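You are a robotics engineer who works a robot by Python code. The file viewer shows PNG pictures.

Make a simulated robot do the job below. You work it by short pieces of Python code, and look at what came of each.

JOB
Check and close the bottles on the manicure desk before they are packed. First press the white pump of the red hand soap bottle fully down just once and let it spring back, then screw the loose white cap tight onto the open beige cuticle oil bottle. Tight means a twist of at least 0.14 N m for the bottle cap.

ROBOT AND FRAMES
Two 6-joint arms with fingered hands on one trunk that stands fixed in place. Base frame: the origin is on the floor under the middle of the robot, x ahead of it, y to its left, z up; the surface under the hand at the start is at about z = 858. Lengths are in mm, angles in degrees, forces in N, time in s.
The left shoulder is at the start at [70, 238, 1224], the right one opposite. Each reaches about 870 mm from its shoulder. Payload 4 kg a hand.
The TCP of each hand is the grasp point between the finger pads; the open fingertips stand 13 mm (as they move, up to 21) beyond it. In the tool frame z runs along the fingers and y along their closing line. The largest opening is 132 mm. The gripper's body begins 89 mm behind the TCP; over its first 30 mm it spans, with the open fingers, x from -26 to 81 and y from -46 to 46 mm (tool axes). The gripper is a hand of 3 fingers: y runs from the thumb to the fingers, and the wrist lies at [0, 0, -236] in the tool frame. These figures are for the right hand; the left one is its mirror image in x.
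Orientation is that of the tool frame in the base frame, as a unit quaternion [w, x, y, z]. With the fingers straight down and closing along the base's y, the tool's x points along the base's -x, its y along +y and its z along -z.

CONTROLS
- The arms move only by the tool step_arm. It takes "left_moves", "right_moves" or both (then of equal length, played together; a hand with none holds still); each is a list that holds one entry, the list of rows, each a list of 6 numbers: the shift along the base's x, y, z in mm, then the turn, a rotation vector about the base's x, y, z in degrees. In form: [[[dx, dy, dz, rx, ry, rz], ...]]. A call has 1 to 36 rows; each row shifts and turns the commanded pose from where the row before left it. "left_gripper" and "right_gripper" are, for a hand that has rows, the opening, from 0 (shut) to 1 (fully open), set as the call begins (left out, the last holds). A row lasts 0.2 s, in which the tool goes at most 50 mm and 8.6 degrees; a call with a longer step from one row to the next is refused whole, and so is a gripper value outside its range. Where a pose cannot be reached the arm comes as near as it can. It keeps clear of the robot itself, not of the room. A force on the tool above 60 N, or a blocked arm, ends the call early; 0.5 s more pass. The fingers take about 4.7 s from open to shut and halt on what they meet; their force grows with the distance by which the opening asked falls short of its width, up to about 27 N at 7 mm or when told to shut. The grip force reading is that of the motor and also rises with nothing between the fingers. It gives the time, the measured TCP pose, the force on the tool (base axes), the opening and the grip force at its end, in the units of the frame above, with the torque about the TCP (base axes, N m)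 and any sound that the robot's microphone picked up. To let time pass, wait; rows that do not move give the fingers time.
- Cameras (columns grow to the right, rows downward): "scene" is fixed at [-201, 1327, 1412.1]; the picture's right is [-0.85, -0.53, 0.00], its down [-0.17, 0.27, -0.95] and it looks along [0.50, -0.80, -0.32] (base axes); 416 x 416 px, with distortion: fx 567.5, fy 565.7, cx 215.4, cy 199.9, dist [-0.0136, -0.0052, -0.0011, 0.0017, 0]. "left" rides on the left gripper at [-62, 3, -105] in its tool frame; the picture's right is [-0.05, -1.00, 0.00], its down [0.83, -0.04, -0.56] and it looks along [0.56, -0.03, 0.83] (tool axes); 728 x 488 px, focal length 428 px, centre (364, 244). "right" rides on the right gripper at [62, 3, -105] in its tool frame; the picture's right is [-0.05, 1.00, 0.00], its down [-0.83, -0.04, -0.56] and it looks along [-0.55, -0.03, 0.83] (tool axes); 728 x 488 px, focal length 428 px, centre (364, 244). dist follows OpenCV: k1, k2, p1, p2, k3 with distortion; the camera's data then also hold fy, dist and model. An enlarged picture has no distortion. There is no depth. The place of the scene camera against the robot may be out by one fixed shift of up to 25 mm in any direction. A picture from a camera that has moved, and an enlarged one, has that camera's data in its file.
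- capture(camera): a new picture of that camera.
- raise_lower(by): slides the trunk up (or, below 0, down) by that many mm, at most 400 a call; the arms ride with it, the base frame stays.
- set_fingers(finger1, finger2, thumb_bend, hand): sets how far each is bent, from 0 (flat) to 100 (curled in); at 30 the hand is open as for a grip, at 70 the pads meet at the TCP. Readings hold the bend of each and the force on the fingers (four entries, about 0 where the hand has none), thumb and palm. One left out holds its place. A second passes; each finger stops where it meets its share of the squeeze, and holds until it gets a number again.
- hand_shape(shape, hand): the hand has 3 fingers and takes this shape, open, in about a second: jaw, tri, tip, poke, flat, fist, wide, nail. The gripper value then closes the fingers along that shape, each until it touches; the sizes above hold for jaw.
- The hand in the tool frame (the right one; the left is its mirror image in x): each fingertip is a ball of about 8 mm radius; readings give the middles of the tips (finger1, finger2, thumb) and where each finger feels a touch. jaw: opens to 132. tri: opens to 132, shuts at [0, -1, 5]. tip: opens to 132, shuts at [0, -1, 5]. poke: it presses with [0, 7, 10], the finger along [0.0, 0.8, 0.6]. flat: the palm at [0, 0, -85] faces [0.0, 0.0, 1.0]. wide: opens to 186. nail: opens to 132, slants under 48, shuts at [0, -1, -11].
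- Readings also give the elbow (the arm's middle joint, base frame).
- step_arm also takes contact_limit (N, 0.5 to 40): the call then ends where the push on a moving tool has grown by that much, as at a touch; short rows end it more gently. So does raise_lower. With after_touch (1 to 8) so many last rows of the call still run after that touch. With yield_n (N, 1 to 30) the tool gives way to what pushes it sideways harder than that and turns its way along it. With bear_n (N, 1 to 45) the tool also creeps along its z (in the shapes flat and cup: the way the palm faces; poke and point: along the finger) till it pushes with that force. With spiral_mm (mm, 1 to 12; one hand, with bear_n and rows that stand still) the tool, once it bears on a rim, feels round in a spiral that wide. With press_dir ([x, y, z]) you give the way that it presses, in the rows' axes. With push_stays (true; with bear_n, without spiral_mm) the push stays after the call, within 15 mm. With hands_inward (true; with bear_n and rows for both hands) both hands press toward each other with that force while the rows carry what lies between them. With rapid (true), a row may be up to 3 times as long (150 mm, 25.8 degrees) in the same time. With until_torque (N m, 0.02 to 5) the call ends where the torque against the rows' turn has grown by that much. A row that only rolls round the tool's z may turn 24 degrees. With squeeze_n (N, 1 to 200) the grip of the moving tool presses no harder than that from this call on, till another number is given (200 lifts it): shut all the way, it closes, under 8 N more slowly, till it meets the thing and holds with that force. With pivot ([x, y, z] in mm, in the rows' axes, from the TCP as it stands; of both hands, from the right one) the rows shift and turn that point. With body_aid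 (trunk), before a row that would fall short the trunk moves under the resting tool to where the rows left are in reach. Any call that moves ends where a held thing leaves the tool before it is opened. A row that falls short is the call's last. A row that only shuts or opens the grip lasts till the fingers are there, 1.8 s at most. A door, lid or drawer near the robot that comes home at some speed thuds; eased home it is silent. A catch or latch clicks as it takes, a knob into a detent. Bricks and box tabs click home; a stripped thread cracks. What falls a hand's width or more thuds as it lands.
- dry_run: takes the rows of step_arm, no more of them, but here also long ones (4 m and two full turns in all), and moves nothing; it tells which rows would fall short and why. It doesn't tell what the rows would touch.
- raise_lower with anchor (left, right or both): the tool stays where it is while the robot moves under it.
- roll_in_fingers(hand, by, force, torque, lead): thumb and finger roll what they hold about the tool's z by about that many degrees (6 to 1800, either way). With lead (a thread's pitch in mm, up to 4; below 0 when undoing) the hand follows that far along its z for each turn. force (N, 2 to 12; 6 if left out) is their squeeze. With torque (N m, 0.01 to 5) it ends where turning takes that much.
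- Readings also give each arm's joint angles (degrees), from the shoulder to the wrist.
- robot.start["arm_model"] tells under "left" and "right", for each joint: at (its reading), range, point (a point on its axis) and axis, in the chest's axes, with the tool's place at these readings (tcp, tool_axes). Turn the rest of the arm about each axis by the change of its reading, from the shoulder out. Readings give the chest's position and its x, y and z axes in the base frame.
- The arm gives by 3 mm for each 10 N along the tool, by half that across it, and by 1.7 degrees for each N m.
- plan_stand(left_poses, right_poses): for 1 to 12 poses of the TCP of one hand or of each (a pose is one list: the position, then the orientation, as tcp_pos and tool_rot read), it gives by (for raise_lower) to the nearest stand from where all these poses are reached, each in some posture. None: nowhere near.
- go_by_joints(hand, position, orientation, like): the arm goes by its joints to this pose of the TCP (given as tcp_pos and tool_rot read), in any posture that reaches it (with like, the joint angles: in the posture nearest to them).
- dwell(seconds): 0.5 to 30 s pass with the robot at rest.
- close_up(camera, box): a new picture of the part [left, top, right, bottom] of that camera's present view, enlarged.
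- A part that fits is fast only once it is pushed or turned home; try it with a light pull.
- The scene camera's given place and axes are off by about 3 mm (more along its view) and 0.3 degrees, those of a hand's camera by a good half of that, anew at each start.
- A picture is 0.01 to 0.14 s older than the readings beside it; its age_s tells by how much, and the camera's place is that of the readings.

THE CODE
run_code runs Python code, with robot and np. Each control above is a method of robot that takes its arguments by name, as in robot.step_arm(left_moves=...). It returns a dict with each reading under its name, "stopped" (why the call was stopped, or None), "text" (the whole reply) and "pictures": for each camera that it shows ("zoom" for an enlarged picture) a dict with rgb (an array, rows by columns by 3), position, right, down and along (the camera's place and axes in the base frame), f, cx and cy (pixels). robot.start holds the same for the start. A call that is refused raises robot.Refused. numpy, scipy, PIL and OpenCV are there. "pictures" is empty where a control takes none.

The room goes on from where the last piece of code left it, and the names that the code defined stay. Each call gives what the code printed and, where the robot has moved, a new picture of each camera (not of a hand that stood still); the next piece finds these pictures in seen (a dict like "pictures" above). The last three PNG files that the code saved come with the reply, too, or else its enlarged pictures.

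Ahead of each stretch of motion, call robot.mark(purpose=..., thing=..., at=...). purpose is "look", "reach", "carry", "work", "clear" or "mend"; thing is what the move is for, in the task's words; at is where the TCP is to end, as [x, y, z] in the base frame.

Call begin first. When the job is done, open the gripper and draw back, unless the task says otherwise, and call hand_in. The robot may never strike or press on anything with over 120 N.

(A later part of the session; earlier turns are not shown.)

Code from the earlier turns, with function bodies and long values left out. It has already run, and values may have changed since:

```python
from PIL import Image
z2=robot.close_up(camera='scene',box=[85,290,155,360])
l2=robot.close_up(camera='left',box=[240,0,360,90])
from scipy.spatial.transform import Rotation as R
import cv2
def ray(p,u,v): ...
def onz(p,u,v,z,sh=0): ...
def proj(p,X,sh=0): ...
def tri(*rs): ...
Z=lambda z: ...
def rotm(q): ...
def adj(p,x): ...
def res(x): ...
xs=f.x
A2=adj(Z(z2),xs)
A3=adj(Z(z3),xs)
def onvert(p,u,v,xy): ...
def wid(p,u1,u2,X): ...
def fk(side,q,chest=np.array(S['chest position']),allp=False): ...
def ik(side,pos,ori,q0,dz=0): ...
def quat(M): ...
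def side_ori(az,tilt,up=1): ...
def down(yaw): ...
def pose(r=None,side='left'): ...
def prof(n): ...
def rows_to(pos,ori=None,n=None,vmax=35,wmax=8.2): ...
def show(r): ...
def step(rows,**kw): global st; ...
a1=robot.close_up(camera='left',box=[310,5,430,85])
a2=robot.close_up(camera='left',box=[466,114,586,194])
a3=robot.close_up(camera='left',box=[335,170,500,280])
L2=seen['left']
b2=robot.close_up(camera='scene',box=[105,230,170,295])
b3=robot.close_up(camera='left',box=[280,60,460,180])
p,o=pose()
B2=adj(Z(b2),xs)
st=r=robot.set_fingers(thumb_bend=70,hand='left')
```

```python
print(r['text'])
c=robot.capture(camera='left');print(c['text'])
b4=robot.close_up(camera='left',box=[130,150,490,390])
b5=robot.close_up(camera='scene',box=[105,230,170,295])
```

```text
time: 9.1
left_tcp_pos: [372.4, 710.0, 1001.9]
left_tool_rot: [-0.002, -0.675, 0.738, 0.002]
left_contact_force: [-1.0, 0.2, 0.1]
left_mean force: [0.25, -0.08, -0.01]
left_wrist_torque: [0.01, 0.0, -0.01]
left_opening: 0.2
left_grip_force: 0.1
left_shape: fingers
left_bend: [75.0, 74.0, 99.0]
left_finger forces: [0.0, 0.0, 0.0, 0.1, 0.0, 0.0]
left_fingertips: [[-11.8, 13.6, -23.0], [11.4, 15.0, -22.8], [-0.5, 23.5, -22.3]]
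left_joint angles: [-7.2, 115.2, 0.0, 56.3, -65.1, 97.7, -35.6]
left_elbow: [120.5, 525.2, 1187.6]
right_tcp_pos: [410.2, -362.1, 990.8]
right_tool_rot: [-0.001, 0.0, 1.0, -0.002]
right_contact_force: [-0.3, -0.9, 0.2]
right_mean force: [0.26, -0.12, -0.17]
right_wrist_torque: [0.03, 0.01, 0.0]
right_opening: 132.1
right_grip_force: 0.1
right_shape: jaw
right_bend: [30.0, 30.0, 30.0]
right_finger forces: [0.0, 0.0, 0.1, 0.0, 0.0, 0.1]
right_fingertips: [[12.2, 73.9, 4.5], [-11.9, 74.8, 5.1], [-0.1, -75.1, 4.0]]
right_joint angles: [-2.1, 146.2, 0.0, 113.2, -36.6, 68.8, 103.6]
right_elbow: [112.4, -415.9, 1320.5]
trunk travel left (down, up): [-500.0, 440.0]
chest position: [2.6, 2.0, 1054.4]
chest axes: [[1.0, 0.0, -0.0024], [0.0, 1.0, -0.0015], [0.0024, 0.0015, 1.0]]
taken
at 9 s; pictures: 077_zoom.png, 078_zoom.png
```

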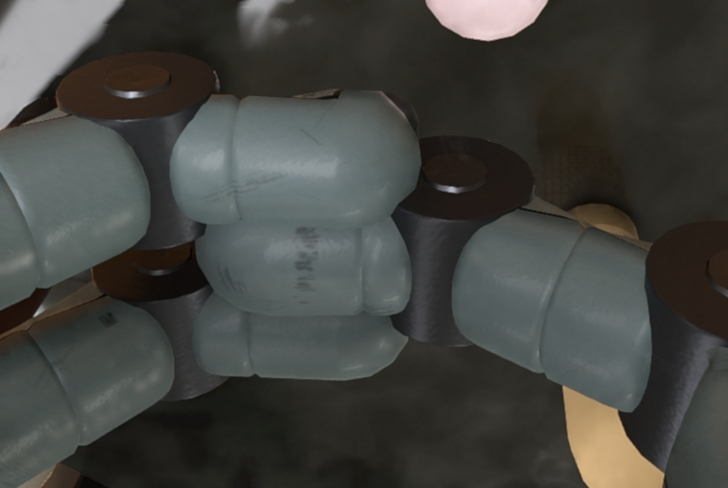

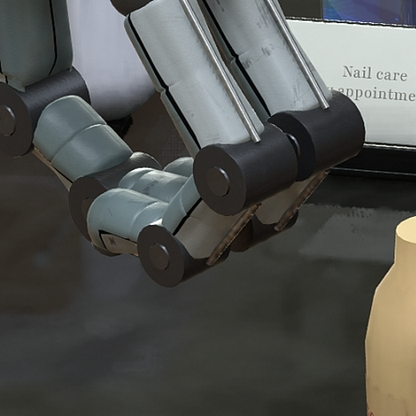

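```python
robot.mark(purpose='mend',thing='thumb caught between the fingers',at=[372.4,710,1002])
st=r=robot.set_fingers(finger1=45,finger2=45,thumb_bend=66,hand='left');show(r)
c=robot.capture(camera='left')
b5=robot.close_up(camera='scene',box=[80,215,190,325])
Image.fromarray(c['pictures']['left']['rgb']).save('l.png');Image.fromarray(Z(b5)['rgb']).save('s.png')
```

```text
t 10.4 stop None
   tcp_pos [372.9, 710.8, 1001.6]
   tool_rot [-0.002, -0.675, 0.738, 0.002]
   contact_force [-0.3, 0.3, 0.3]
   wrist_torque [0.0, 0.02, -0.01]
   opening 0.2
   grip_force 0.0
   bend [74.0, 74.0, 85.0]
   finger forces [0.0, 0.0, 0.1, 0.1, 0.0, 0.0]
   fingertips [[-12.4, 11.9, -15.3], [11.6, 11.8, -14.9], [-0.2, 13.0, -13.8]]
   joint angles [-7.2, 115.2, 0.0, 56.3, -65.1, 97.7, -35.6]
at 10 s; pictures: scene, l.png, s.png
```

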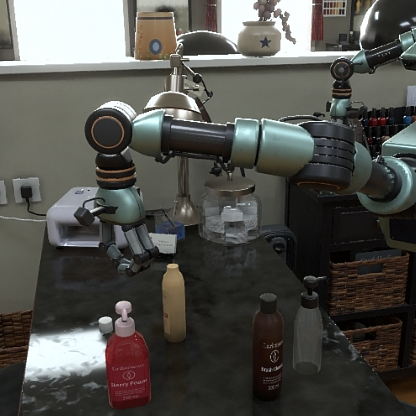

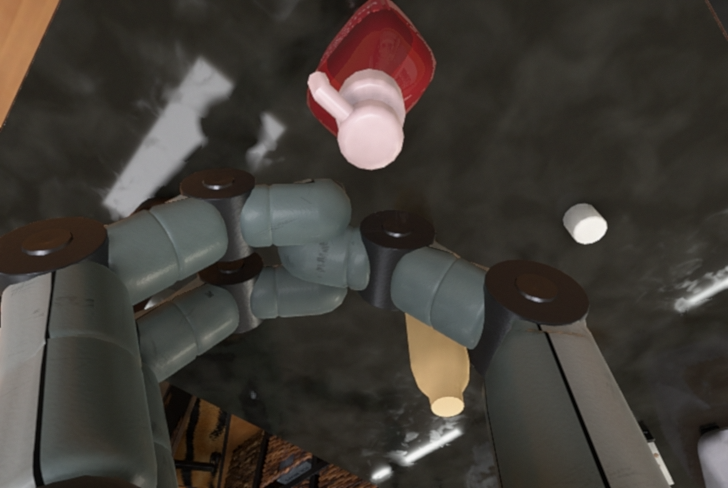

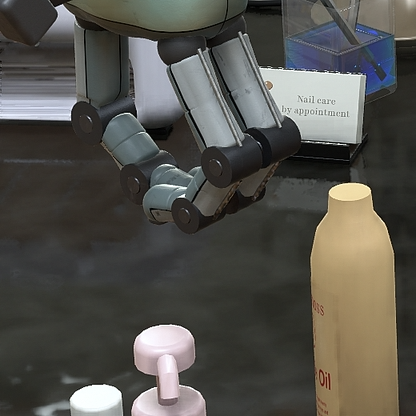

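```python
st=r=robot.dwell(seconds=2);show(r)
```

```text
t 12.4 stop None
   tcp_pos [372.9, 710.8, 1001.6]
   tool_rot [-0.002, -0.675, 0.738, 0.002]
   contact_force [0.0, 0.3, -1.0]
   wrist_torque [-0.01, -0.01, -0.01]
   opening 49.3
   grip_force 0.0
   bend [46.0, 46.0, 66.0]
   finger forces [0.0, 0.0, 0.0, 0.1, 0.1, 0.0]
   fingertips [[-12.2, 47.8, 4.8], [12.5, 47.8, 5.1], [-0.2, -15.1, 3.3]]
   joint angles [-7.2, 115.2, 0.0, 56.3, -65.1, 97.7, -35.6]
at 12 s; pictures: scene, left
```

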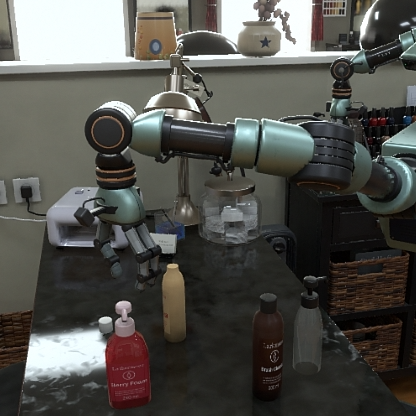

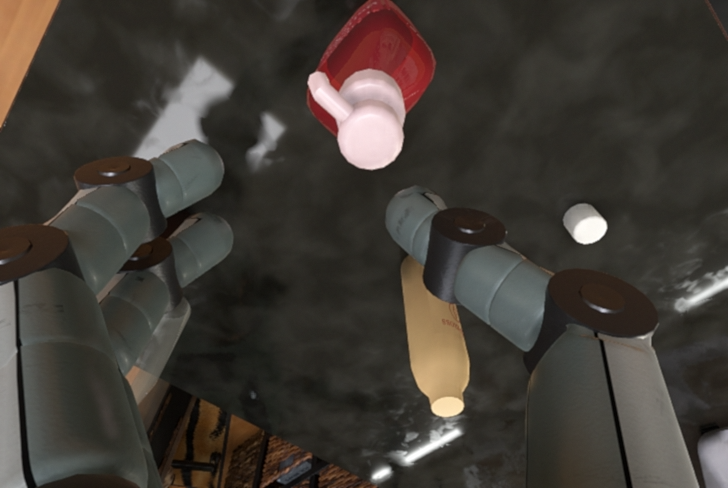

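```python
PUMP=np.array([375.1,713.2,946.3])
p,o=pose();tt=np.array(r['left_fingertips'][2])
tgt=PUMP+[0,0,8+4]-o@tt+[1,0,0];print(tgt)
robot.mark(purpose='reach',thing='white pump of the red hand soap bottle',at=[float(v) for v in tgt])
r=step(rows_to(tgt,down(85),n=5));show(r)
b6=robot.close_up(camera='scene',box=[90,270,160,340])
b7=robot.close_up(camera='left',box=[270,130,480,270])
```

```text
[361.06 714.34 961.69]
t 13.9 stop None
   tcp_pos [362.7, 714.1, 961.6]
   tool_rot [0.0, -0.677, 0.736, 0.001]
   contact_force [-0.5, 0.0, 0.1]
   wrist_torque [-0.01, -0.03, -0.01]
   opening 50.8
   grip_force 0.7
   bend [45.0, 45.0, 66.0]
   finger forces [0.0, 0.1, 0.0, 0.1, 0.6, 0.0]
   fingertips [[-12.1, 48.6, 4.8], [12.0, 49.4, 6.1], [0.3, -16.1, 3.6]]
   joint angles [3.0, 105.4, 0.0, 62.8, -77.8, 99.4, -31.3]
at 14 s; pictures: scene, left, 086_zoom.png, 087_zoom.png
```

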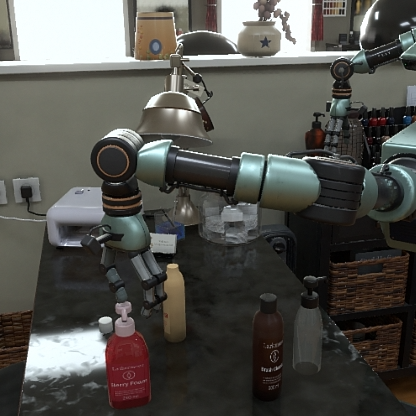

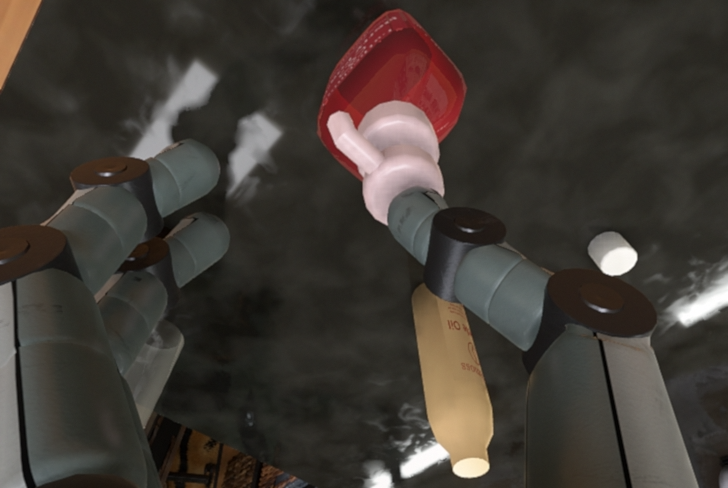

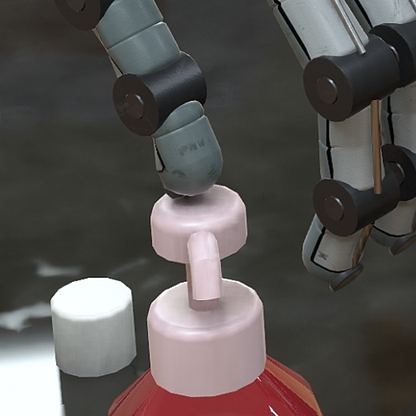

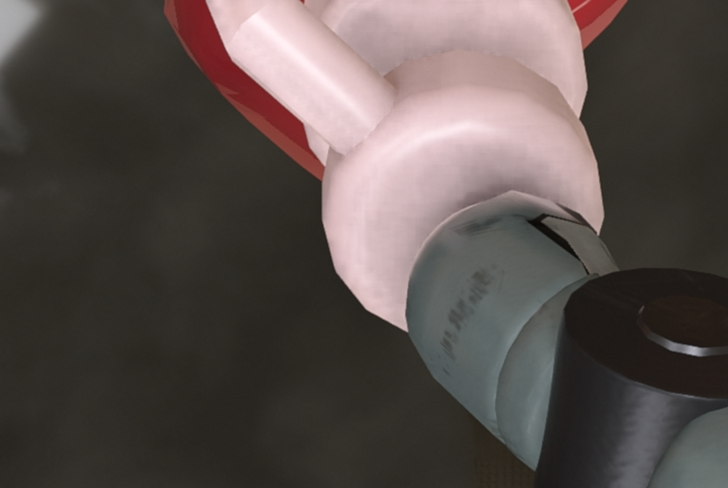

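```python
robot.mark(purpose='work',thing='white pump of the red hand soap bottle',at=[360,714,940])
def line(r):
    p,o=pose(r);tt=np.array(r['left_fingertips'][2])
    print(r['time'],r['stopped'],'tcp',p,'F',r['left_contact_force'],'ff',r['left_finger forces'],'thumb',tt,p+o@tt,[l for l in r['text'].split('\n') if 'sound' in l or 'heard' in l])
r=step([[-2,0,0,0,0,0],[-0.5,0,-1.5,0,0,0],[0,0,-2,0,0,0],[0,0,-2,0,0,0],[0,0,-1.5,0,0,0]]);line(r)
b8=robot.close_up(camera='scene',box=[90,270,160,340])
b9=robot.close_up(camera='left',box=[270,130,480,270])
```

```text
15.0 None tcp [358.3 713.  957.2] F [0.6, -0.4, 3.5] ff [0.0, 0.0, 0.1, 0.0, 4.0, 0.1] thumb [  0.1 -15.7   4.6] [373.94 711.61 952.62] []
at 16 s; pictures: scene, left, 090_zoom.png, 091_zoom.png
```

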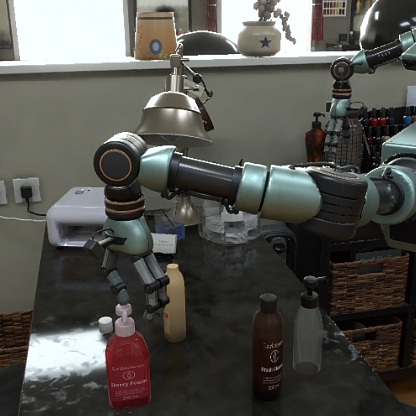

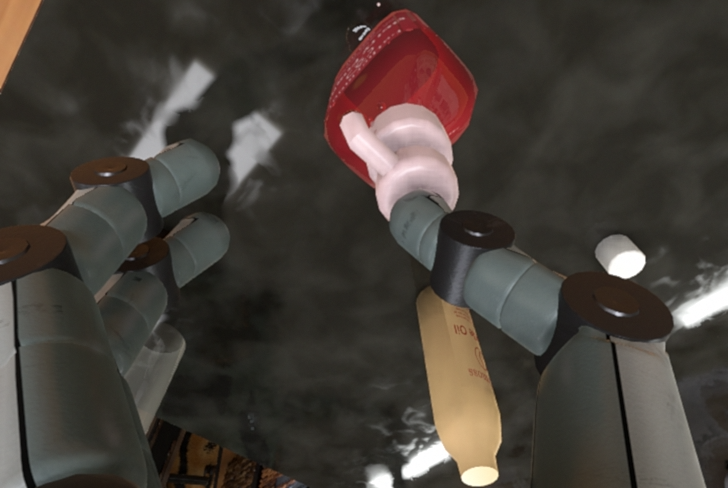

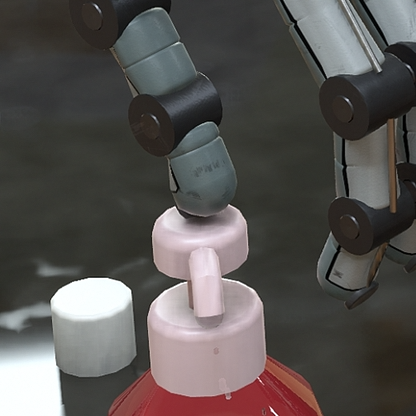

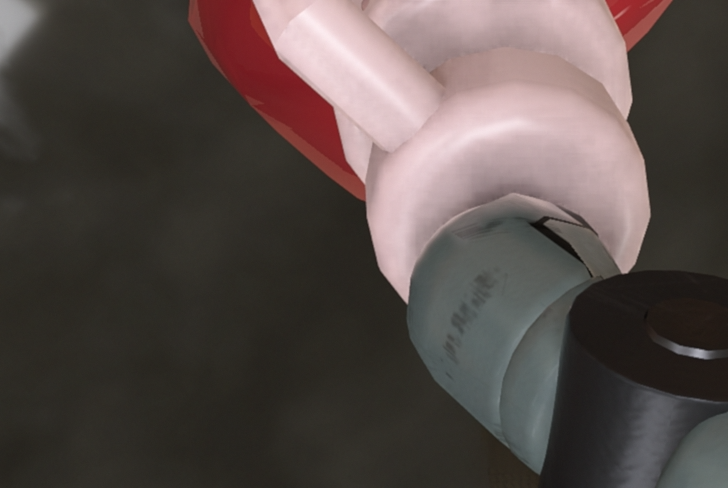

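```python
Fprev=4.0
for i in range(7):
    r=step([[0.15,0.15,-1.5,0,0,0]]*2);line(r)
    F=r['left_finger forces'][4]
    if F>14 or F-Fprev>4 or np.hypot(*r['left_contact_force'][:2])>3.5 or abs(r['left_fingertips'][2][1]+16)>4: break
    Fprev=F
b8=robot.close_up(camera='scene',box=[90,270,160,340])
b9=robot.close_up(camera='left',box=[270,130,480,270])
```

```text
18.8 None tcp [359.2 714.2 953.8] F [1.3, 1.0, 5.5] ff [0.1, 0.0, 0.0, 0.0, 5.4, 0.0] thumb [ -0.4 -17.9   4. ] [377.09 713.18 949.85] []
19.7 None tcp [360.2 713.9 952.6] F [0.3, 0.8, 6.3] ff [0.0, 0.1, 0.1, 0.0, 6.4, 0.0] thumb [ -0.4 -17.9   4. ] [378.1  712.88 948.7 ] []
20.8 None tcp [359.8 714.  950.3] F [0.7, -1.2, 7.9] ff [0.0, 0.1, 0.1, 0.0, 8.0, 0.0] thumb [  0.4 -17.3   4.4] [377.04 712.18 946.04] []
21.6 None tcp [358.8 714.4 947.8] F [0.8, -0.5, 9.8] ff [0.0, 0.0, 0.0, 0.0, 9.6, 0.1] thumb [  0.1 -17.6   3.8] [376.37 712.85 944.17] []
22.3 None tcp [359.  714.2 947.3] F [2.5, 1.4, 12.6] ff [0.0, 0.1, 0.1, 0.0, 12.9, 0.1] thumb [  0.9 -17.3   2.7] [376.2  711.93 944.78] []
23.1 None tcp [360.8 713.2 945.9] F [3.3, -1.2, 18.0] ff [0.0, 0.0, 0.1, 0.0, 17.6, 0.0] thumb [  0.9 -17.3   2.7] [378.01 710.93 943.43] []
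at 24 s; pictures: scene, left, 099_zoom.png, 100_zoom.png
```

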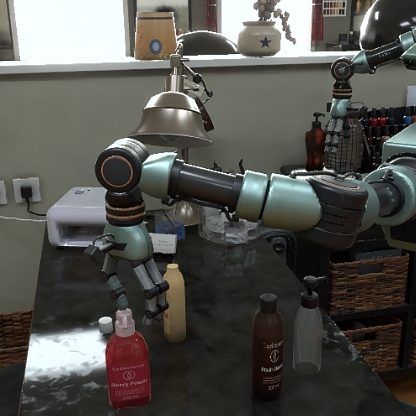

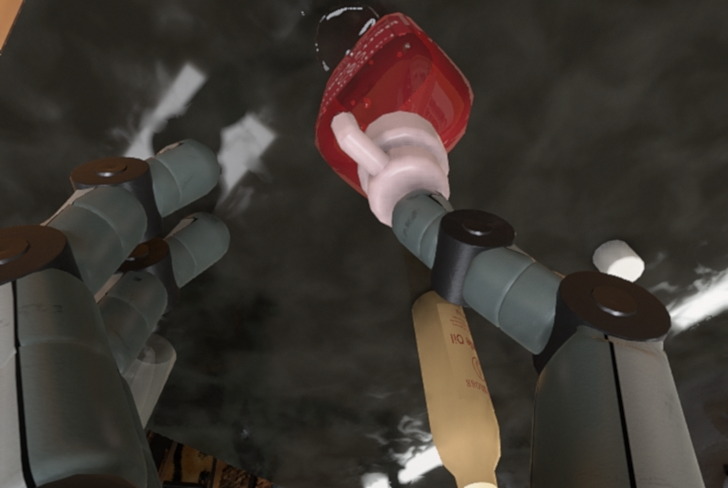

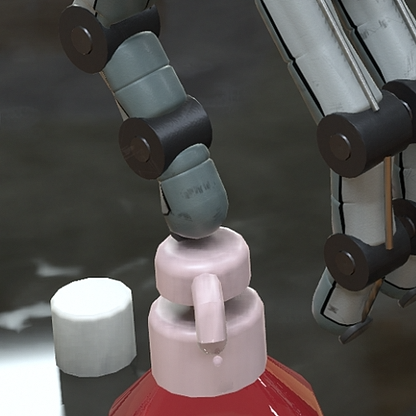

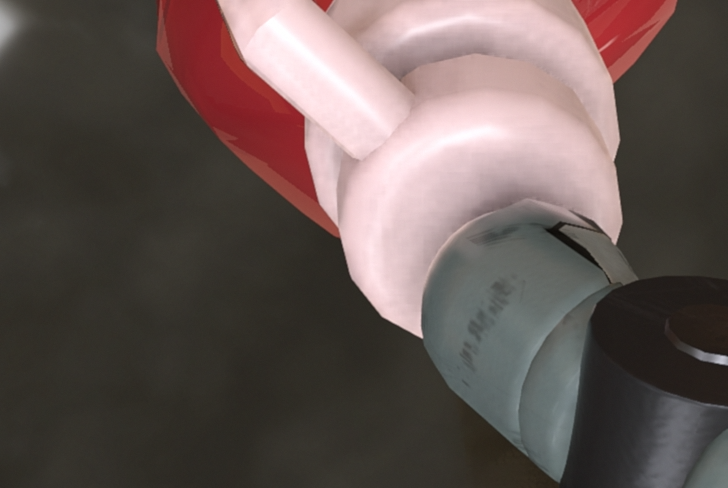

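```python
r=step([[0.3,0,-1.1,0,0,0]]*2);line(r)
b10=robot.close_up(camera='scene',box=[90,270,160,340])
def shift(a,b,box):
    l,t,rr,bb=box
    A=cv2.cvtColor(a,cv2.COLOR_RGB2GRAY);B=cv2.cvtColor(b,cv2.COLOR_RGB2GRAY)
    m=cv2.matchTemplate(B,A[t:bb,l:rr],cv2.TM_CCOEFF_NORMED);_,v,_,loc=cv2.minMaxLoc(m)
    x,y=loc;dy=0.5*(m[y-1,x]-m[y+1,x])/(m[y-1,x]-2*m[y,x]+m[y+1,x]);dx=0.5*(m[y,x-1]-m[y,x+1])/(m[y,x-1]-2*m[y,x]+m[y,x+1])
    return x+dx-l,y+dy-t,v
print('head',shift(Z(b8)['rgb'],Z(b10)['rgb'],(150,240,255,290)),'collar',shift(Z(b8)['rgb'],Z(b10)['rgb'],(140,365,275,405)))
```

```text
24.2 None tcp [361.4 714.5 945.7] F [3.7, -0.1, 20.1] ff [0.0, 0.0, 0.1, 0.0, 20.1, 0.1] thumb [  0.5 -16.4   2.1] [377.74 712.69 943.89] []
head (np.float32(0.045059204), np.float32(-0.090774536), 0.9981368184089661) collar (np.float32(0.06085205), np.float32(-0.05984497), 0.9973666071891785)
at 24 s; pictures: scene, 103_zoom.png
```

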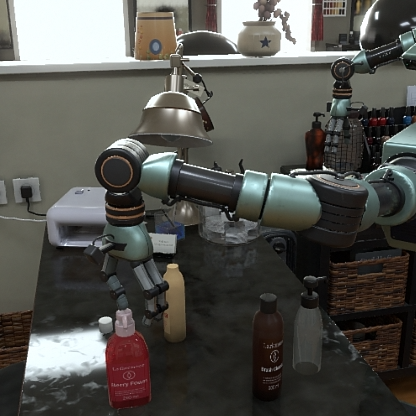

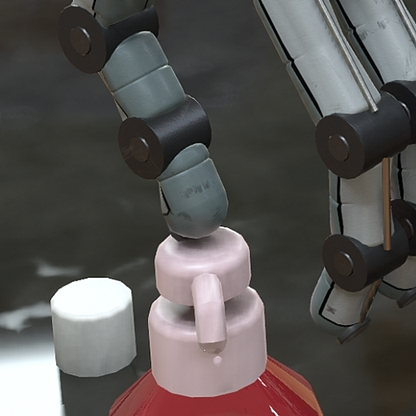

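```python
robot.mark(purpose='clear',thing='white pump of the red hand soap bottle',at=[361,714,990])
r=step([[0,0,d,0,0,0] for d in (4,6,7,8,10,12,8)]);line(r)
b11=robot.close_up(camera='scene',box=[85,290,155,360])
print('head',shift(Z(z2)['rgb'],Z(b11)['rgb'],(175,70,285,140)),'collar',shift(Z(z2)['rgb'],Z(b11)['rgb'],(170,230,300,290)))
```

```text
25.9 None tcp [359.8 715.2 990.2] F [0.2, 0.5, 0.1] ff [0.0, 0.0, 0.0, 0.1, 0.0, 0.0] thumb [  1.1 -16.9   5. ] [376.54 712.71 985.15] []
head (np.float32(0.6375885), np.float32(0.1240921), 0.9908603429794312) collar (np.float32(0.5452728), np.float32(0.2544098), 0.9390240907669067)
at 26 s; pictures: scene, left, 106_zoom.png
```

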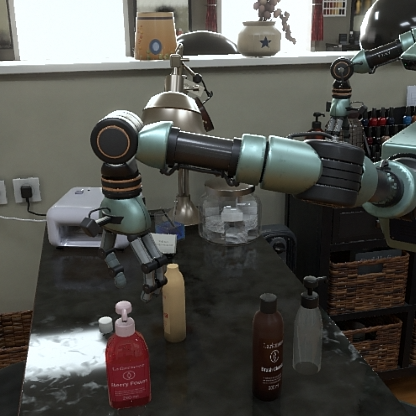

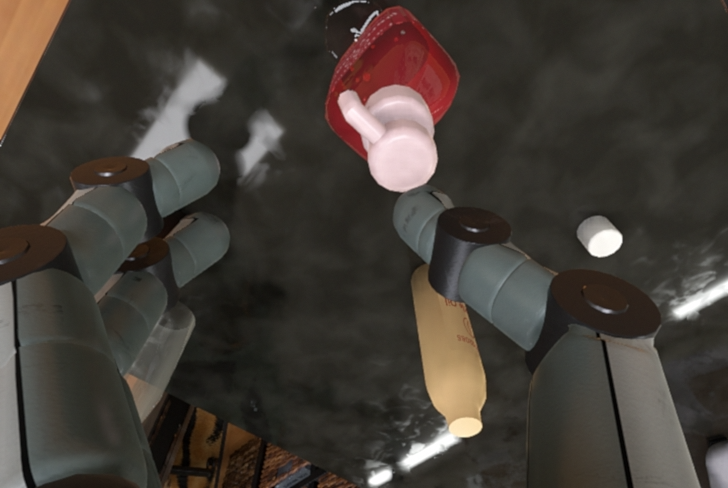

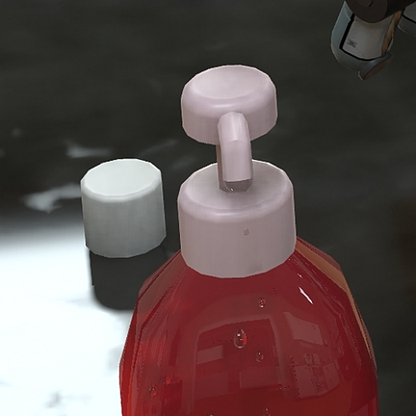

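```python
L3=seen['left']
c1=robot.close_up(camera='left',box=[540,196,660,276])
c2=robot.close_up(camera='left',box=[405,380,525,460])
def path_rows(pts,yaws,n):
    # smooth curve through Bezier control points, from the present pose
    from math import comb
    p,o=pose();P=np.array([p]+list(pts),float);k=len(P)-1
    ts=np.linspace(0,1,400);C=sum(comb(k,i)*np.outer(ts**i*(1-ts)**(k-i),P[i]) for i in range(k+1))
    s=np.r_[0,np.cumsum(np.linalg.norm(np.diff(C,axis=0),axis=1))];s/=s[-1]
    w=prof(n);cs=np.r_[0,np.cumsum(w)]
    Q=np.c_[[np.interp(cs,s,C[:,j]) for j in range(3)]].T
    rv=np.degrees(R.from_matrix(down(yaws)@o.T).as_rotvec())
    return [[float(v) for v in np.r_[Q[i+1]-Q[i],rv*w[i]]] for i in range(n)],Q
rows,Q=path_rows([[520,620,1000],[565.5,563.5,980],[565.5,563.5,835]],150,13)
print(Q);print(robot.dry_run(left_moves=[rows])['text'])
```

```text
[[359.8  715.2  990.2 ]
 [370.53 708.78 990.82]
 [391.87 695.73 991.79]
 [418.3  678.98 992.31]
 [444.4  661.73 991.65]
 [470.01 643.94 989.17]
 [494.84 625.7  983.77]
 [518.1  607.45 973.65]
 [538.01 590.57 956.61]
 [552.22 577.43 932.2 ]
 [560.39 569.18 903.22]
 [564.25 564.97 872.48]
 [565.38 563.65 847.52]
 [565.5  563.5  835.  ]]
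every row is in reach
left fingertips at the last pose, as now bent (base frame): [[531.0, 527.0, 830.0], [552.0, 515.0, 830.0], [575.0, 578.0, 830.0]]
at 26 s; pictures: scene, 108_zoom.png, 109_zoom.png
```

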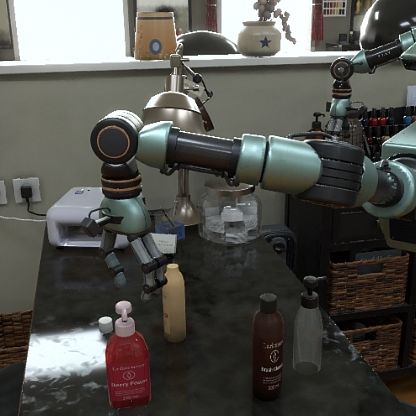

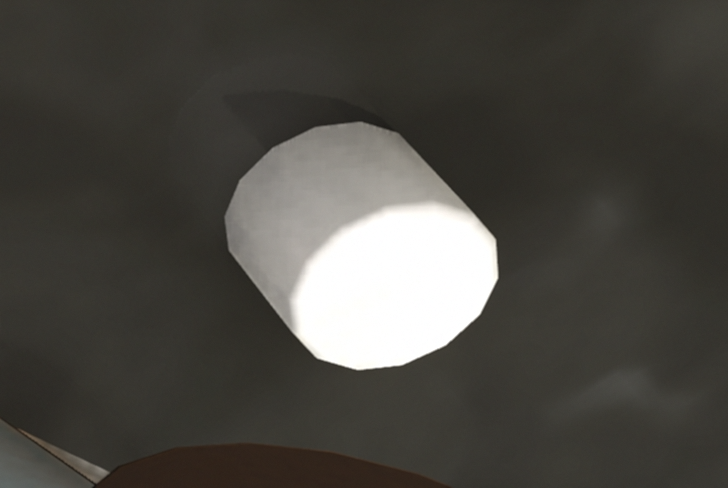

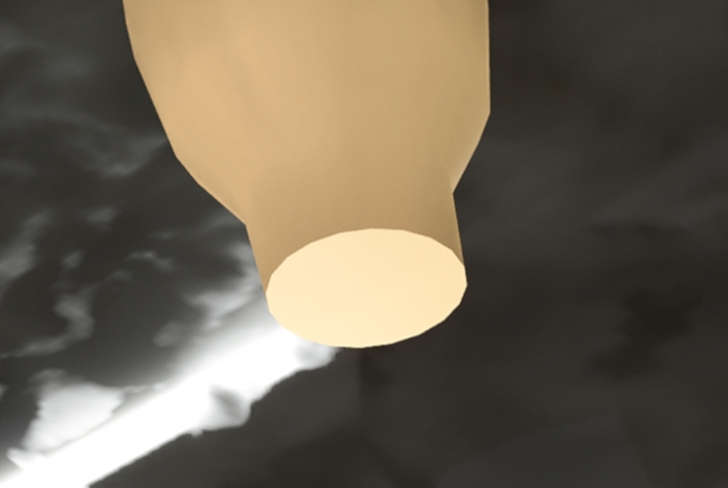

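```python
print('cap',tri(ray(Z(a2),380,263),ray(A2,121,176),ray(Z(c1),396,287)))
print('neck',tri(ray(Z(a3),378,408),ray(A3,197,50),ray(Z(l2),316,268),ray(Z(c2),366,288)))
robot.mark(purpose='reach',thing='loose white cap',at=[565.5,563.5,780])
r=robot.hand_shape(shape='jaw',hand='left');show(r)
r=step(rows,left_gripper=0.42);show(r);print(r['chest position'])
```

```text
cap (array([565.94, 563.84, 782.58]), [np.float64(0.18537909378491402), np.float64(1.0373714392563742), np.float64(1.080642801426713)])
neck (array([421.98, 513.02, 922.93]), [np.float64(0.6552072030696314), np.float64(0.31465954126044293), np.float64(0.6574919293365775), np.float64(1.0550749836176678)])
t 26.9 stop None
   tcp_pos [359.7, 715.3, 989.8]
   tool_rot [0.001, -0.677, 0.736, 0.001]
   contact_force [0.5, 0.2, -0.6]
   wrist_torque [0.0, 0.02, 0.0]
   opening 126.1
   grip_force 0.1
   bend [31.0, 31.0, 32.0]
   finger forces [0.0, 0.1, 0.1, 0.0, 0.1, 0.0]
   fingertips [[-12.4, 72.6, 6.5], [12.3, 73.2, 6.0], [0.1, -73.6, 5.0]]
   joint angles [0.2, 109.9, 0.0, 59.9, -72.9, 99.8, -33.3]
t 30.6 stop None
   tcp_pos [567.5, 563.2, 833.8]
   tool_rot [-0.002, 0.966, -0.26, -0.001]
   contact_force [-0.8, -0.1, -0.1]
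   wrist_torque [0.0, 0.02, 0.0]
   opening 54.5
   grip_force 0.0
   bend [54.0, 54.0, 54.0]
   finger forces [0.1, 0.1, 0.0, 0.0, 0.0, 0.1]
   fingertips [[-12.1, 34.6, 5.6], [11.9, 34.4, 4.9], [0.1, -36.6, 3.7]]
   joint angles [-54.5, 141.9, 0.0, 55.2, -23.4, 65.6, 37.3]
[3.3, 0.4, 1054.1]
at 31 s; pictures: scene, left
```

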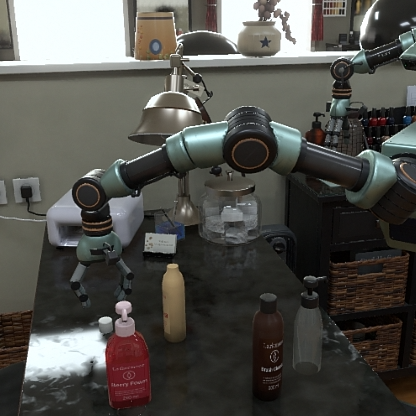

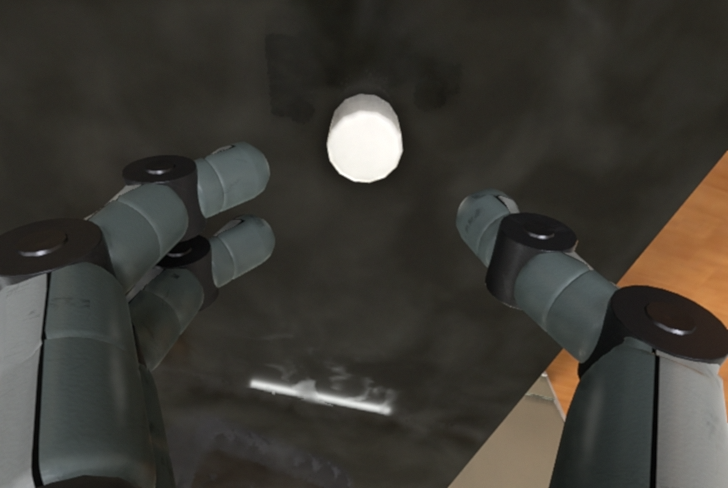

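```python
L4=seen['left']
d1=robot.close_up(camera='left',box=[282,83,447,193])
d2=robot.close_up(camera='scene',box=[62,265,142,345])
print({k:v for k,v in Z(d1).items() if k!='rgb'})
```

```text
{'position': array([514.2, 591.3, 939. ]), 'right': array([0.46, 0.89, 0.01]), 'down': array([ 0.74, -0.38,  0.55]), 'along': array([ 0.49, -0.25, -0.83]), 'f': 1888.5, 'cx': 361.8, 'cy': 711.7, 'age_s': 0.037}
at 31 s; pictures: 115_zoom.png, 116_zoom.png
```

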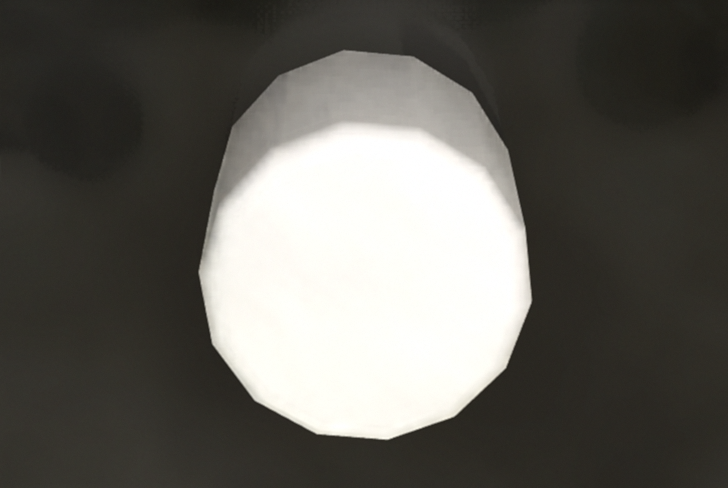

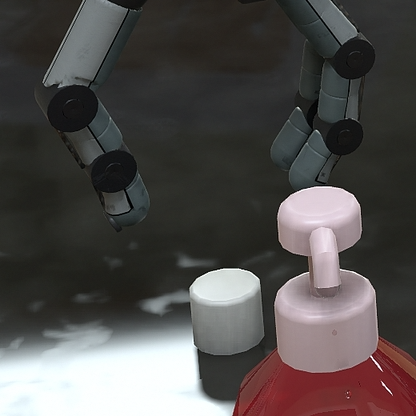

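```python
top=[(199,272),(212,344),(255,401),(317,434),(388,439),(454,416),(506,368),(532,300)]
bot=[(232,127),(279,75),(344,50),(413,56),(472,92),(508,150)]
def circ(p,uvs,z):
    P=np.array([onz(p,u,v,z)[:2] for u,v in uvs]);A=np.c_[2*P,np.ones(len(P))];s=np.linalg.lstsq(A,(P**2).sum(1),rcond=None)[0]
    return s[:2],np.sqrt(s[2]+s[:2]@s[:2])
for z in (779,781,783): print('top',z,circ(Z(d1),top,z))
for z in (756,758,760,762): print('bot',z,circ(Z(d1),bot,z))
print(tri(ray(Z(d1),365,286),ray(A2,121,176),ray(Z(c1),396,287)))
```

```text
top 779 (array([569.11, 564.59]), np.float64(14.792185553289634))
top 781 (array([568.42, 564.93]), np.float64(14.607283233866594))
top 783 (array([567.73, 565.26]), np.float64(14.4223809144673))
bot 756 (array([569.16, 564.65]), np.float64(14.851126904541525))
bot 758 (array([568.56, 564.94]), np.float64(14.688819506633964))
bot 760 (array([567.96, 565.23]), np.float64(14.526512108741057))
bot 762 (array([567.36, 565.52]), np.float64(14.364204710826835))
(array([566.24, 564.53, 782.95]), [np.float64(1.4619191509991032), np.float64(1.7241764683548815), np.float64(0.5210505390540208)])
at 31 s; pictures: none, as the robot has not moved
```

```python
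robot.mark(purpose='reach',thing='loose white cap',at=[568.2,566,780.5])
r=step(rows_to([568.2,566.0,780.7],None,n=5),left_gripper=0.32);show(r)
e0=robot.capture(camera='left')
d3=robot.close_up(camera='scene',box=[70,290,140,360])
Image.fromarray(Z(d3)['rgb']).save('s.png')
```

```text
t 32.0 stop None
   tcp_pos [568.0, 567.3, 781.5]
   tool_rot [-0.002, 0.966, -0.26, -0.002]
   contact_force [0.5, -0.1, -0.1]
   wrist_torque [0.0, 0.01, 0.01]
   opening 41.1
   grip_force 0.0
   bend [58.0, 58.0, 57.0]
   finger forces [0.0, 0.0, 0.1, 0.0, 0.0, 0.0]
   fingertips [[-12.2, 27.6, 4.6], [12.4, 28.1, 6.2], [0.0, -30.1, 3.7]]
   joint angles [-61.4, 141.9, 0.0, 53.9, -20.0, 60.6, 35.5]
at 32 s; pictures: scene, left, s.png
```

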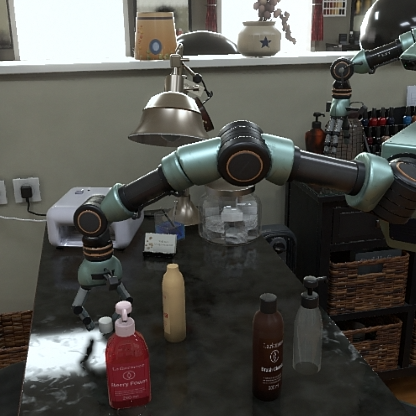

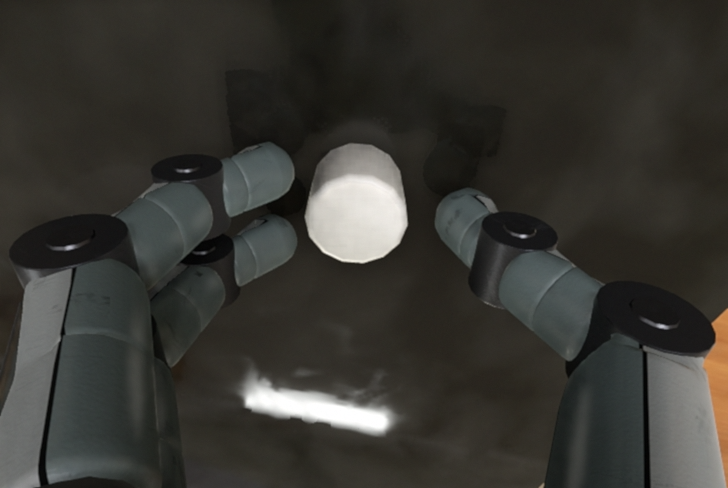

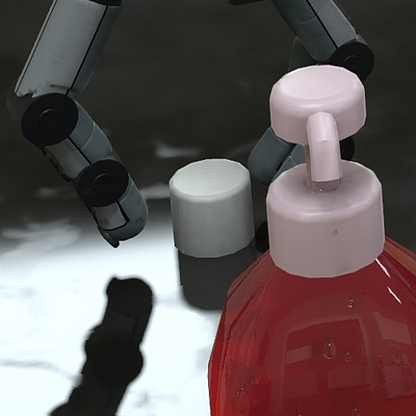

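```python
r=step([[0,-0.5,-1,0,0,0],[0]*6,[0]*6,[0]*6,[0]*6,[0]*6],left_gripper=0,squeeze_n=22);show(r);print(r['text'])
e1=robot.close_up(camera='left',box=[255,135,465,275])
d3=robot.close_up(camera='scene',box=[70,290,140,360])
```

```text
t 33.3 stop None
   tcp_pos [567.4, 566.2, 780.2]
   tool_rot [-0.002, 0.966, -0.259, -0.001]
   contact_force [-0.7, 0.0, 0.0]
   wrist_torque [0.01, -0.03, 0.0]
   opening 20.9
   grip_force 22.2
   bend [65.0, 65.0, 63.0]
   finger forces [7.9, 8.5, 0.0, 0.0, 16.0, 0.0]
   fingertips [[-12.4, 16.3, 4.9], [12.2, 15.6, 5.3], [-0.1, -19.8, 4.2]]
   joint angles [-61.2, 141.8, 0.0, 54.3, -20.2, 60.3, 35.6]
time: 33.3
left_tcp_pos: [567.4, 566.2, 780.2]
left_tool_rot: [-0.002, 0.966, -0.259, -0.001]
left_contact_force: [-0.7, 0.0, 0.0]
left_mean force: [-0.13, -0.07, 0.03]
left_wrist_torque: [0.01, -0.03, 0.0]
left_opening: 20.9
left_grip_force: 22.2
left_shape: jaw
left_bend: [65.0, 65.0, 63.0]
left_finger forces: [7.9, 8.5, 0.0, 0.0, 16.0, 0.0]
left_fingertips: [[-12.4, 16.3, 4.9], [12.2, 15.6, 5.3], [-0.1, -19.8, 4.2]]
left_touch: [[-8.2, 12.0, 5.2], [8.6, 11.9, 5.7], [-1.4, -14.9, 4.5]]
left_joint angles: [-61.2, 141.8, 0.0, 54.3, -20.2, 60.3, 35.6]
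left_elbow: [304.0, 435.5, 1149.4]
right_tcp_pos: [410.2, -360.3, 991.0]
right_tool_rot: [-0.001, 0.0, 1.0, -0.002]
right_contact_force: [-0.5, -1.0, 0.4]
right_mean force: [0.06, 0.04, -0.27]
right_wrist_torque: [-0.01, 0.0, -0.01]
right_opening: 132.1
right_grip_force: 0.1
right_shape: jaw
right_bend: [30.0, 30.0, 30.0]
right_finger forces: [0.0, 0.1, 0.1, 0.1, 0.0, 0.1]
right_fingertips: [[12.2, 73.9, 4.5], [-11.9, 74.8, 5.1], [-0.1, -75.1, 4.0]]
right_joint angles: [-1.9, 146.2, 0.0, 113.5, -36.7, 68.8, 103.7]
right_elbow: [109.5, -416.3, 1318.7]
left joints allow a turn about the tool's z of: [200.0, -130.0]
trunk travel left (down, up): [-500.0, 440.0]
chest position: [3.4, 0.5, 1054.1]
chest axes: [[1.0, 0.0, -0.0033], [0.0, 1.0, -0.0012], [0.0033, 0.0012, 1.0]]
at 33 s; pictures: scene, left, 122_zoom.png, 123_zoom.png
```

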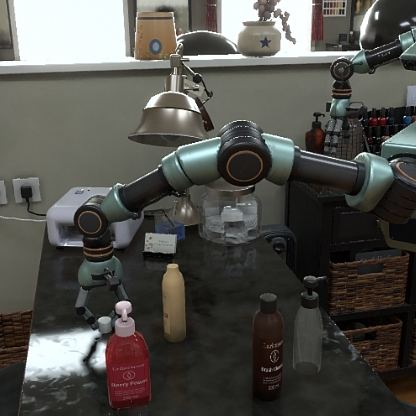

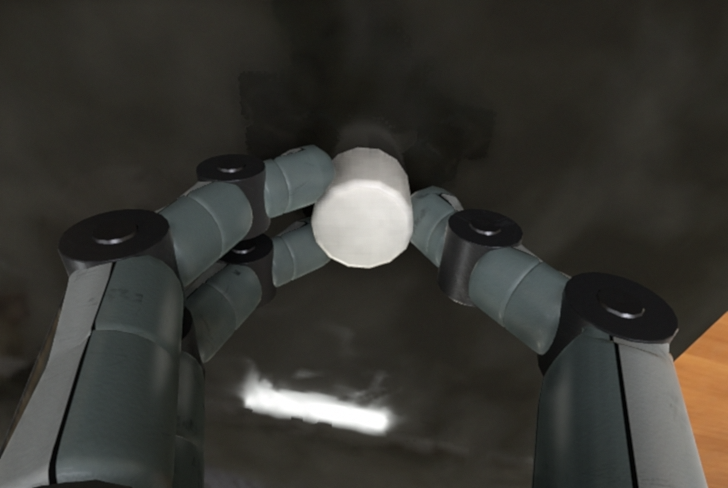

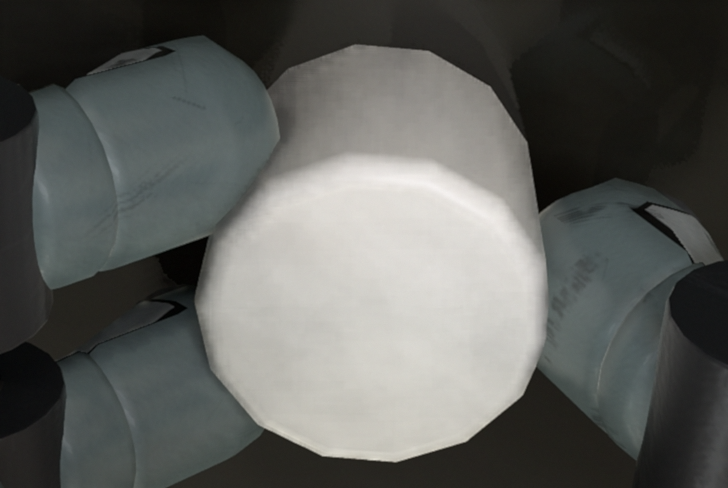

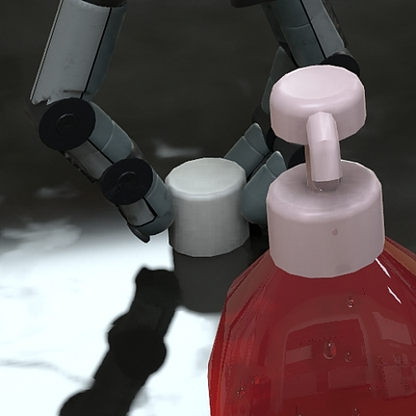

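```python
rows,Q=path_rows([[567,566,950],[555,562,990],[422,513,978]],246,14)
print(Q,np.abs(rows).max(0));print(robot.dry_run(left_moves=[rows])['text'])
print(ik('left',np.array([422,513,978.]),down(246),[-2,120,0,95,-60,85,160],-170),ik('left',np.array([422,513,930.]),down(246),[-2,120,0,95,-60,85,160],-170))
```

```text
[[567.4  566.2  780.2 ]
 [567.36 566.18 790.24]
 [567.17 566.11 810.32]
 [566.58 565.9  835.41]
 [565.37 565.46 860.47]
 [563.09 564.65 885.45]
 [558.96 563.16 910.15]
 [551.53 560.48 933.94]
 [538.64 555.8  954.82]
 [519.59 548.84 969.35]
 [497.16 540.63 976.83]
 [473.76 532.04 979.64]
 [450.21 523.39 979.8 ]
 [431.39 516.46 978.77]
 [422.   513.   978.  ]] [23.55  8.66 25.09  0.01  0.02  7.74]
every row is in reach
left fingertips at the last pose, as now bent (base frame): [[432.0, 495.0, 974.0], [441.0, 517.0, 974.0], [403.0, 521.0, 975.0]]
(array([ -1.82, 121.86,   0.  ,  94.81, -58.36,  85.64, 160.1 ]), np.float64(4.79546753605982e-13)) (array([ -2.71, 115.02,   0.  ,  98.48, -65.59,  83.72, 163.73]), np.float64(2.4182713291267636e-12))
at 33 s; pictures: scene
```

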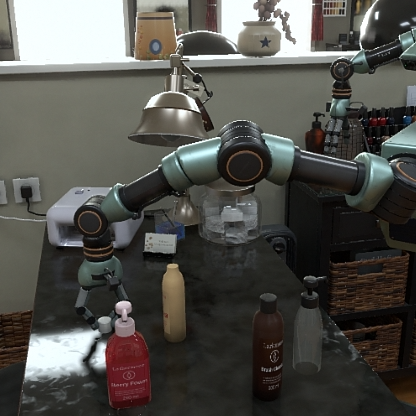

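```python
robot.mark(purpose='carry',thing='loose white cap',at=[422,513,936])
r=step(rows);show(r);print(r['left_touch'])
f1=robot.close_up(camera='left',box=[220,85,505,275])
f2=robot.close_up(camera='scene',box=[140,220,205,285])
f3=robot.close_up(camera='left',box=[305,90,425,170])
```

```text
t 36.6 stop None
   tcp_pos [420.2, 511.3, 978.6]
   tool_rot [-0.004, 0.84, 0.543, 0.003]
   contact_force [-0.3, 0.2, 0.1]
   wrist_torque [-0.02, -0.03, 0.0]
   opening 21.0
   grip_force 22.1
   bend [65.0, 65.0, 63.0]
   finger forces [9.7, 10.5, 0.0, 0.0, 19.6, 0.0]
   fingertips [[-11.7, 16.0, 4.6], [12.2, 15.6, 5.3], [-0.5, -18.9, 2.7]]
   joint angles [-0.4, 121.4, 0.0, 96.1, -59.4, 86.3, 161.1]
[[-8.0, 13.3, 4.2], [8.5, 11.5, 4.8], [-0.7, -13.6, 4.2]]
at 37 s; pictures: scene, left, 128_zoom.png, 129_zoom.png, 130_zoom.png
```

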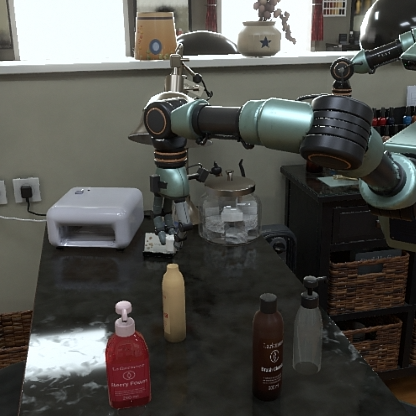

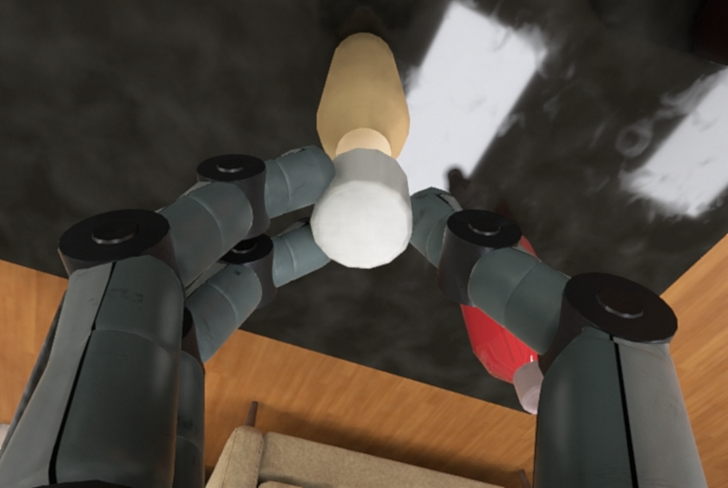

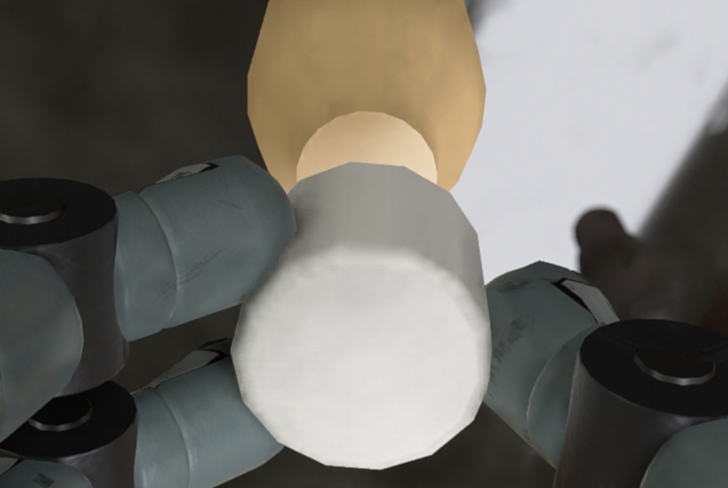

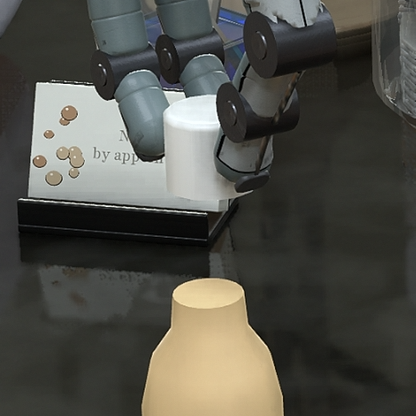

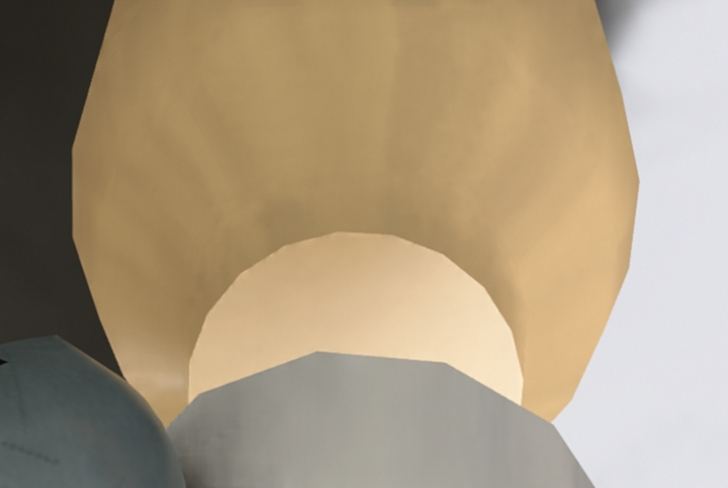

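```python
p,o=pose()
neck=[(189,360),(208,311),(241,272),(285,245),(337,232),(392,235),(444,255),(485,287),(512,330),(523,380)]
cb=[(198,394),(318,351),(446,362),(553,424)]
ct=[(231,347),(243,401),(278,442),(326,465),(382,469),(433,454),(472,420),(490,370)]
for z in (921,923,925): print('neck',z,circ(Z(f3),neck,z))
print('capbot',circ(Z(f3),cb,p[2]-20.2),'captop',circ(Z(f1),ct,p[2]+2.3),p,o[:,2])
F2=adj(Z(f2),xs)
n_=onvert(F2,208.3,294,(422,513));c_=onvert(F2,208,186,(422,513));print(n_,c_, onvert(F2,166.5,186,(422,513))-14.4*np.array([0.8,0.6,0]))
REF_S=robot.close_up(camera='scene',box=[140,280,210,350])
REF_L=robot.close_up(camera='left',box=[280,25,445,135])
```

```text
neck 921 (array([424.41, 514.7 ]), np.float64(11.188577489621606))
neck 923 (array([424.11, 513.93]), np.float64(11.050617224640634))
neck 925 (array([423.82, 513.16]), np.float64(10.912656959648704))
capbot (array([423.18, 511.44]), np.float64(14.56612718475163)) captop (array([423.88, 511.66]), np.float64(14.332131229258325)) [420.2 511.3 978.6] [ 0.    0.01 -1.  ]
[421.75 512.81 922.74] [420.98 512.23 958.9 ] [419.44 511.26 959.49]
at 37 s; pictures: 132_zoom.png, 133_zoom.png
```

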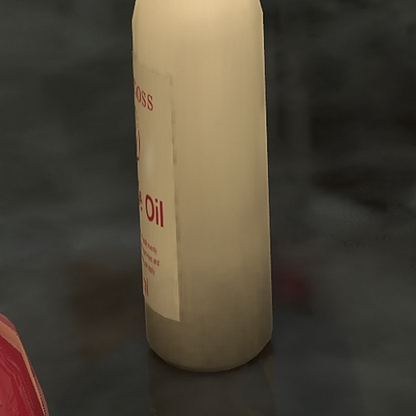

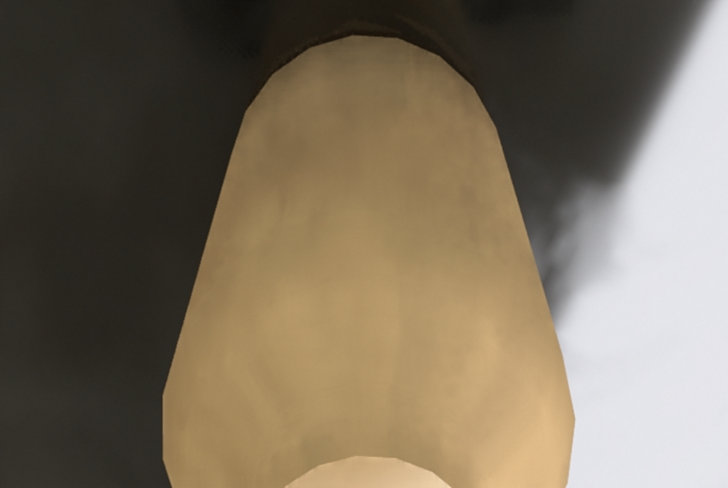

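```python
rows=rows_to(p+[1.2,2.3,-26],down(246),n=4)+[[0,0,-2.5,0,0,0]]*12
r=step(rows,contact_limit=4);show(r);print(r['text'][:300])
g1=robot.close_up(camera='left',box=[220,85,505,275])
g2=robot.close_up(camera='scene',box=[140,230,205,295])
```

```text
t 40.2 stop stopped in row 14 (left hand): the force on the tool changed by as much as was asked; the commanded pose now lies on the row's line, as far along as the tool got
   tcp_pos [422.1, 514.2, 934.6]
   tool_rot [0.001, 0.838, 0.546, -0.001]
   contact_force [-0.1, 0.2, 1.4]
   wrist_torque [-0.02, -0.02, -0.02]
   opening 20.5
   grip_force 21.8
   bend [65.0, 65.0, 63.0]
   finger forces [10.5, 11.2, 0.0, 0.1, 20.9, 0.0]
   fingertips [[-11.7, 16.0, 4.6], [12.2, 15.6, 5.3], [0.5, -20.1, 2.5]]
   joint angles [-1.3, 114.4, 0.0, 98.6, -66.0, 84.9, 164.0]
time: 40.2
left_tcp_pos: [422.1, 514.2, 934.6]
left_tool_rot: [0.001, 0.838, 0.546, -0.001]
left_contact_force: [-0.1, 0.2, 1.4]
left_wrist_torque: [-0.02, -0.02, -0.02]
left_opening: 20.5
left_grip_force: 21.8
left_shape: jaw
left_bend: [65.0, 65.0, 63.0]
left_finger forces: [10.5, 11.2, 0.0, 0.1,
at 40 s; pictures: scene, left, 135_zoom.png, 136_zoom.png
```

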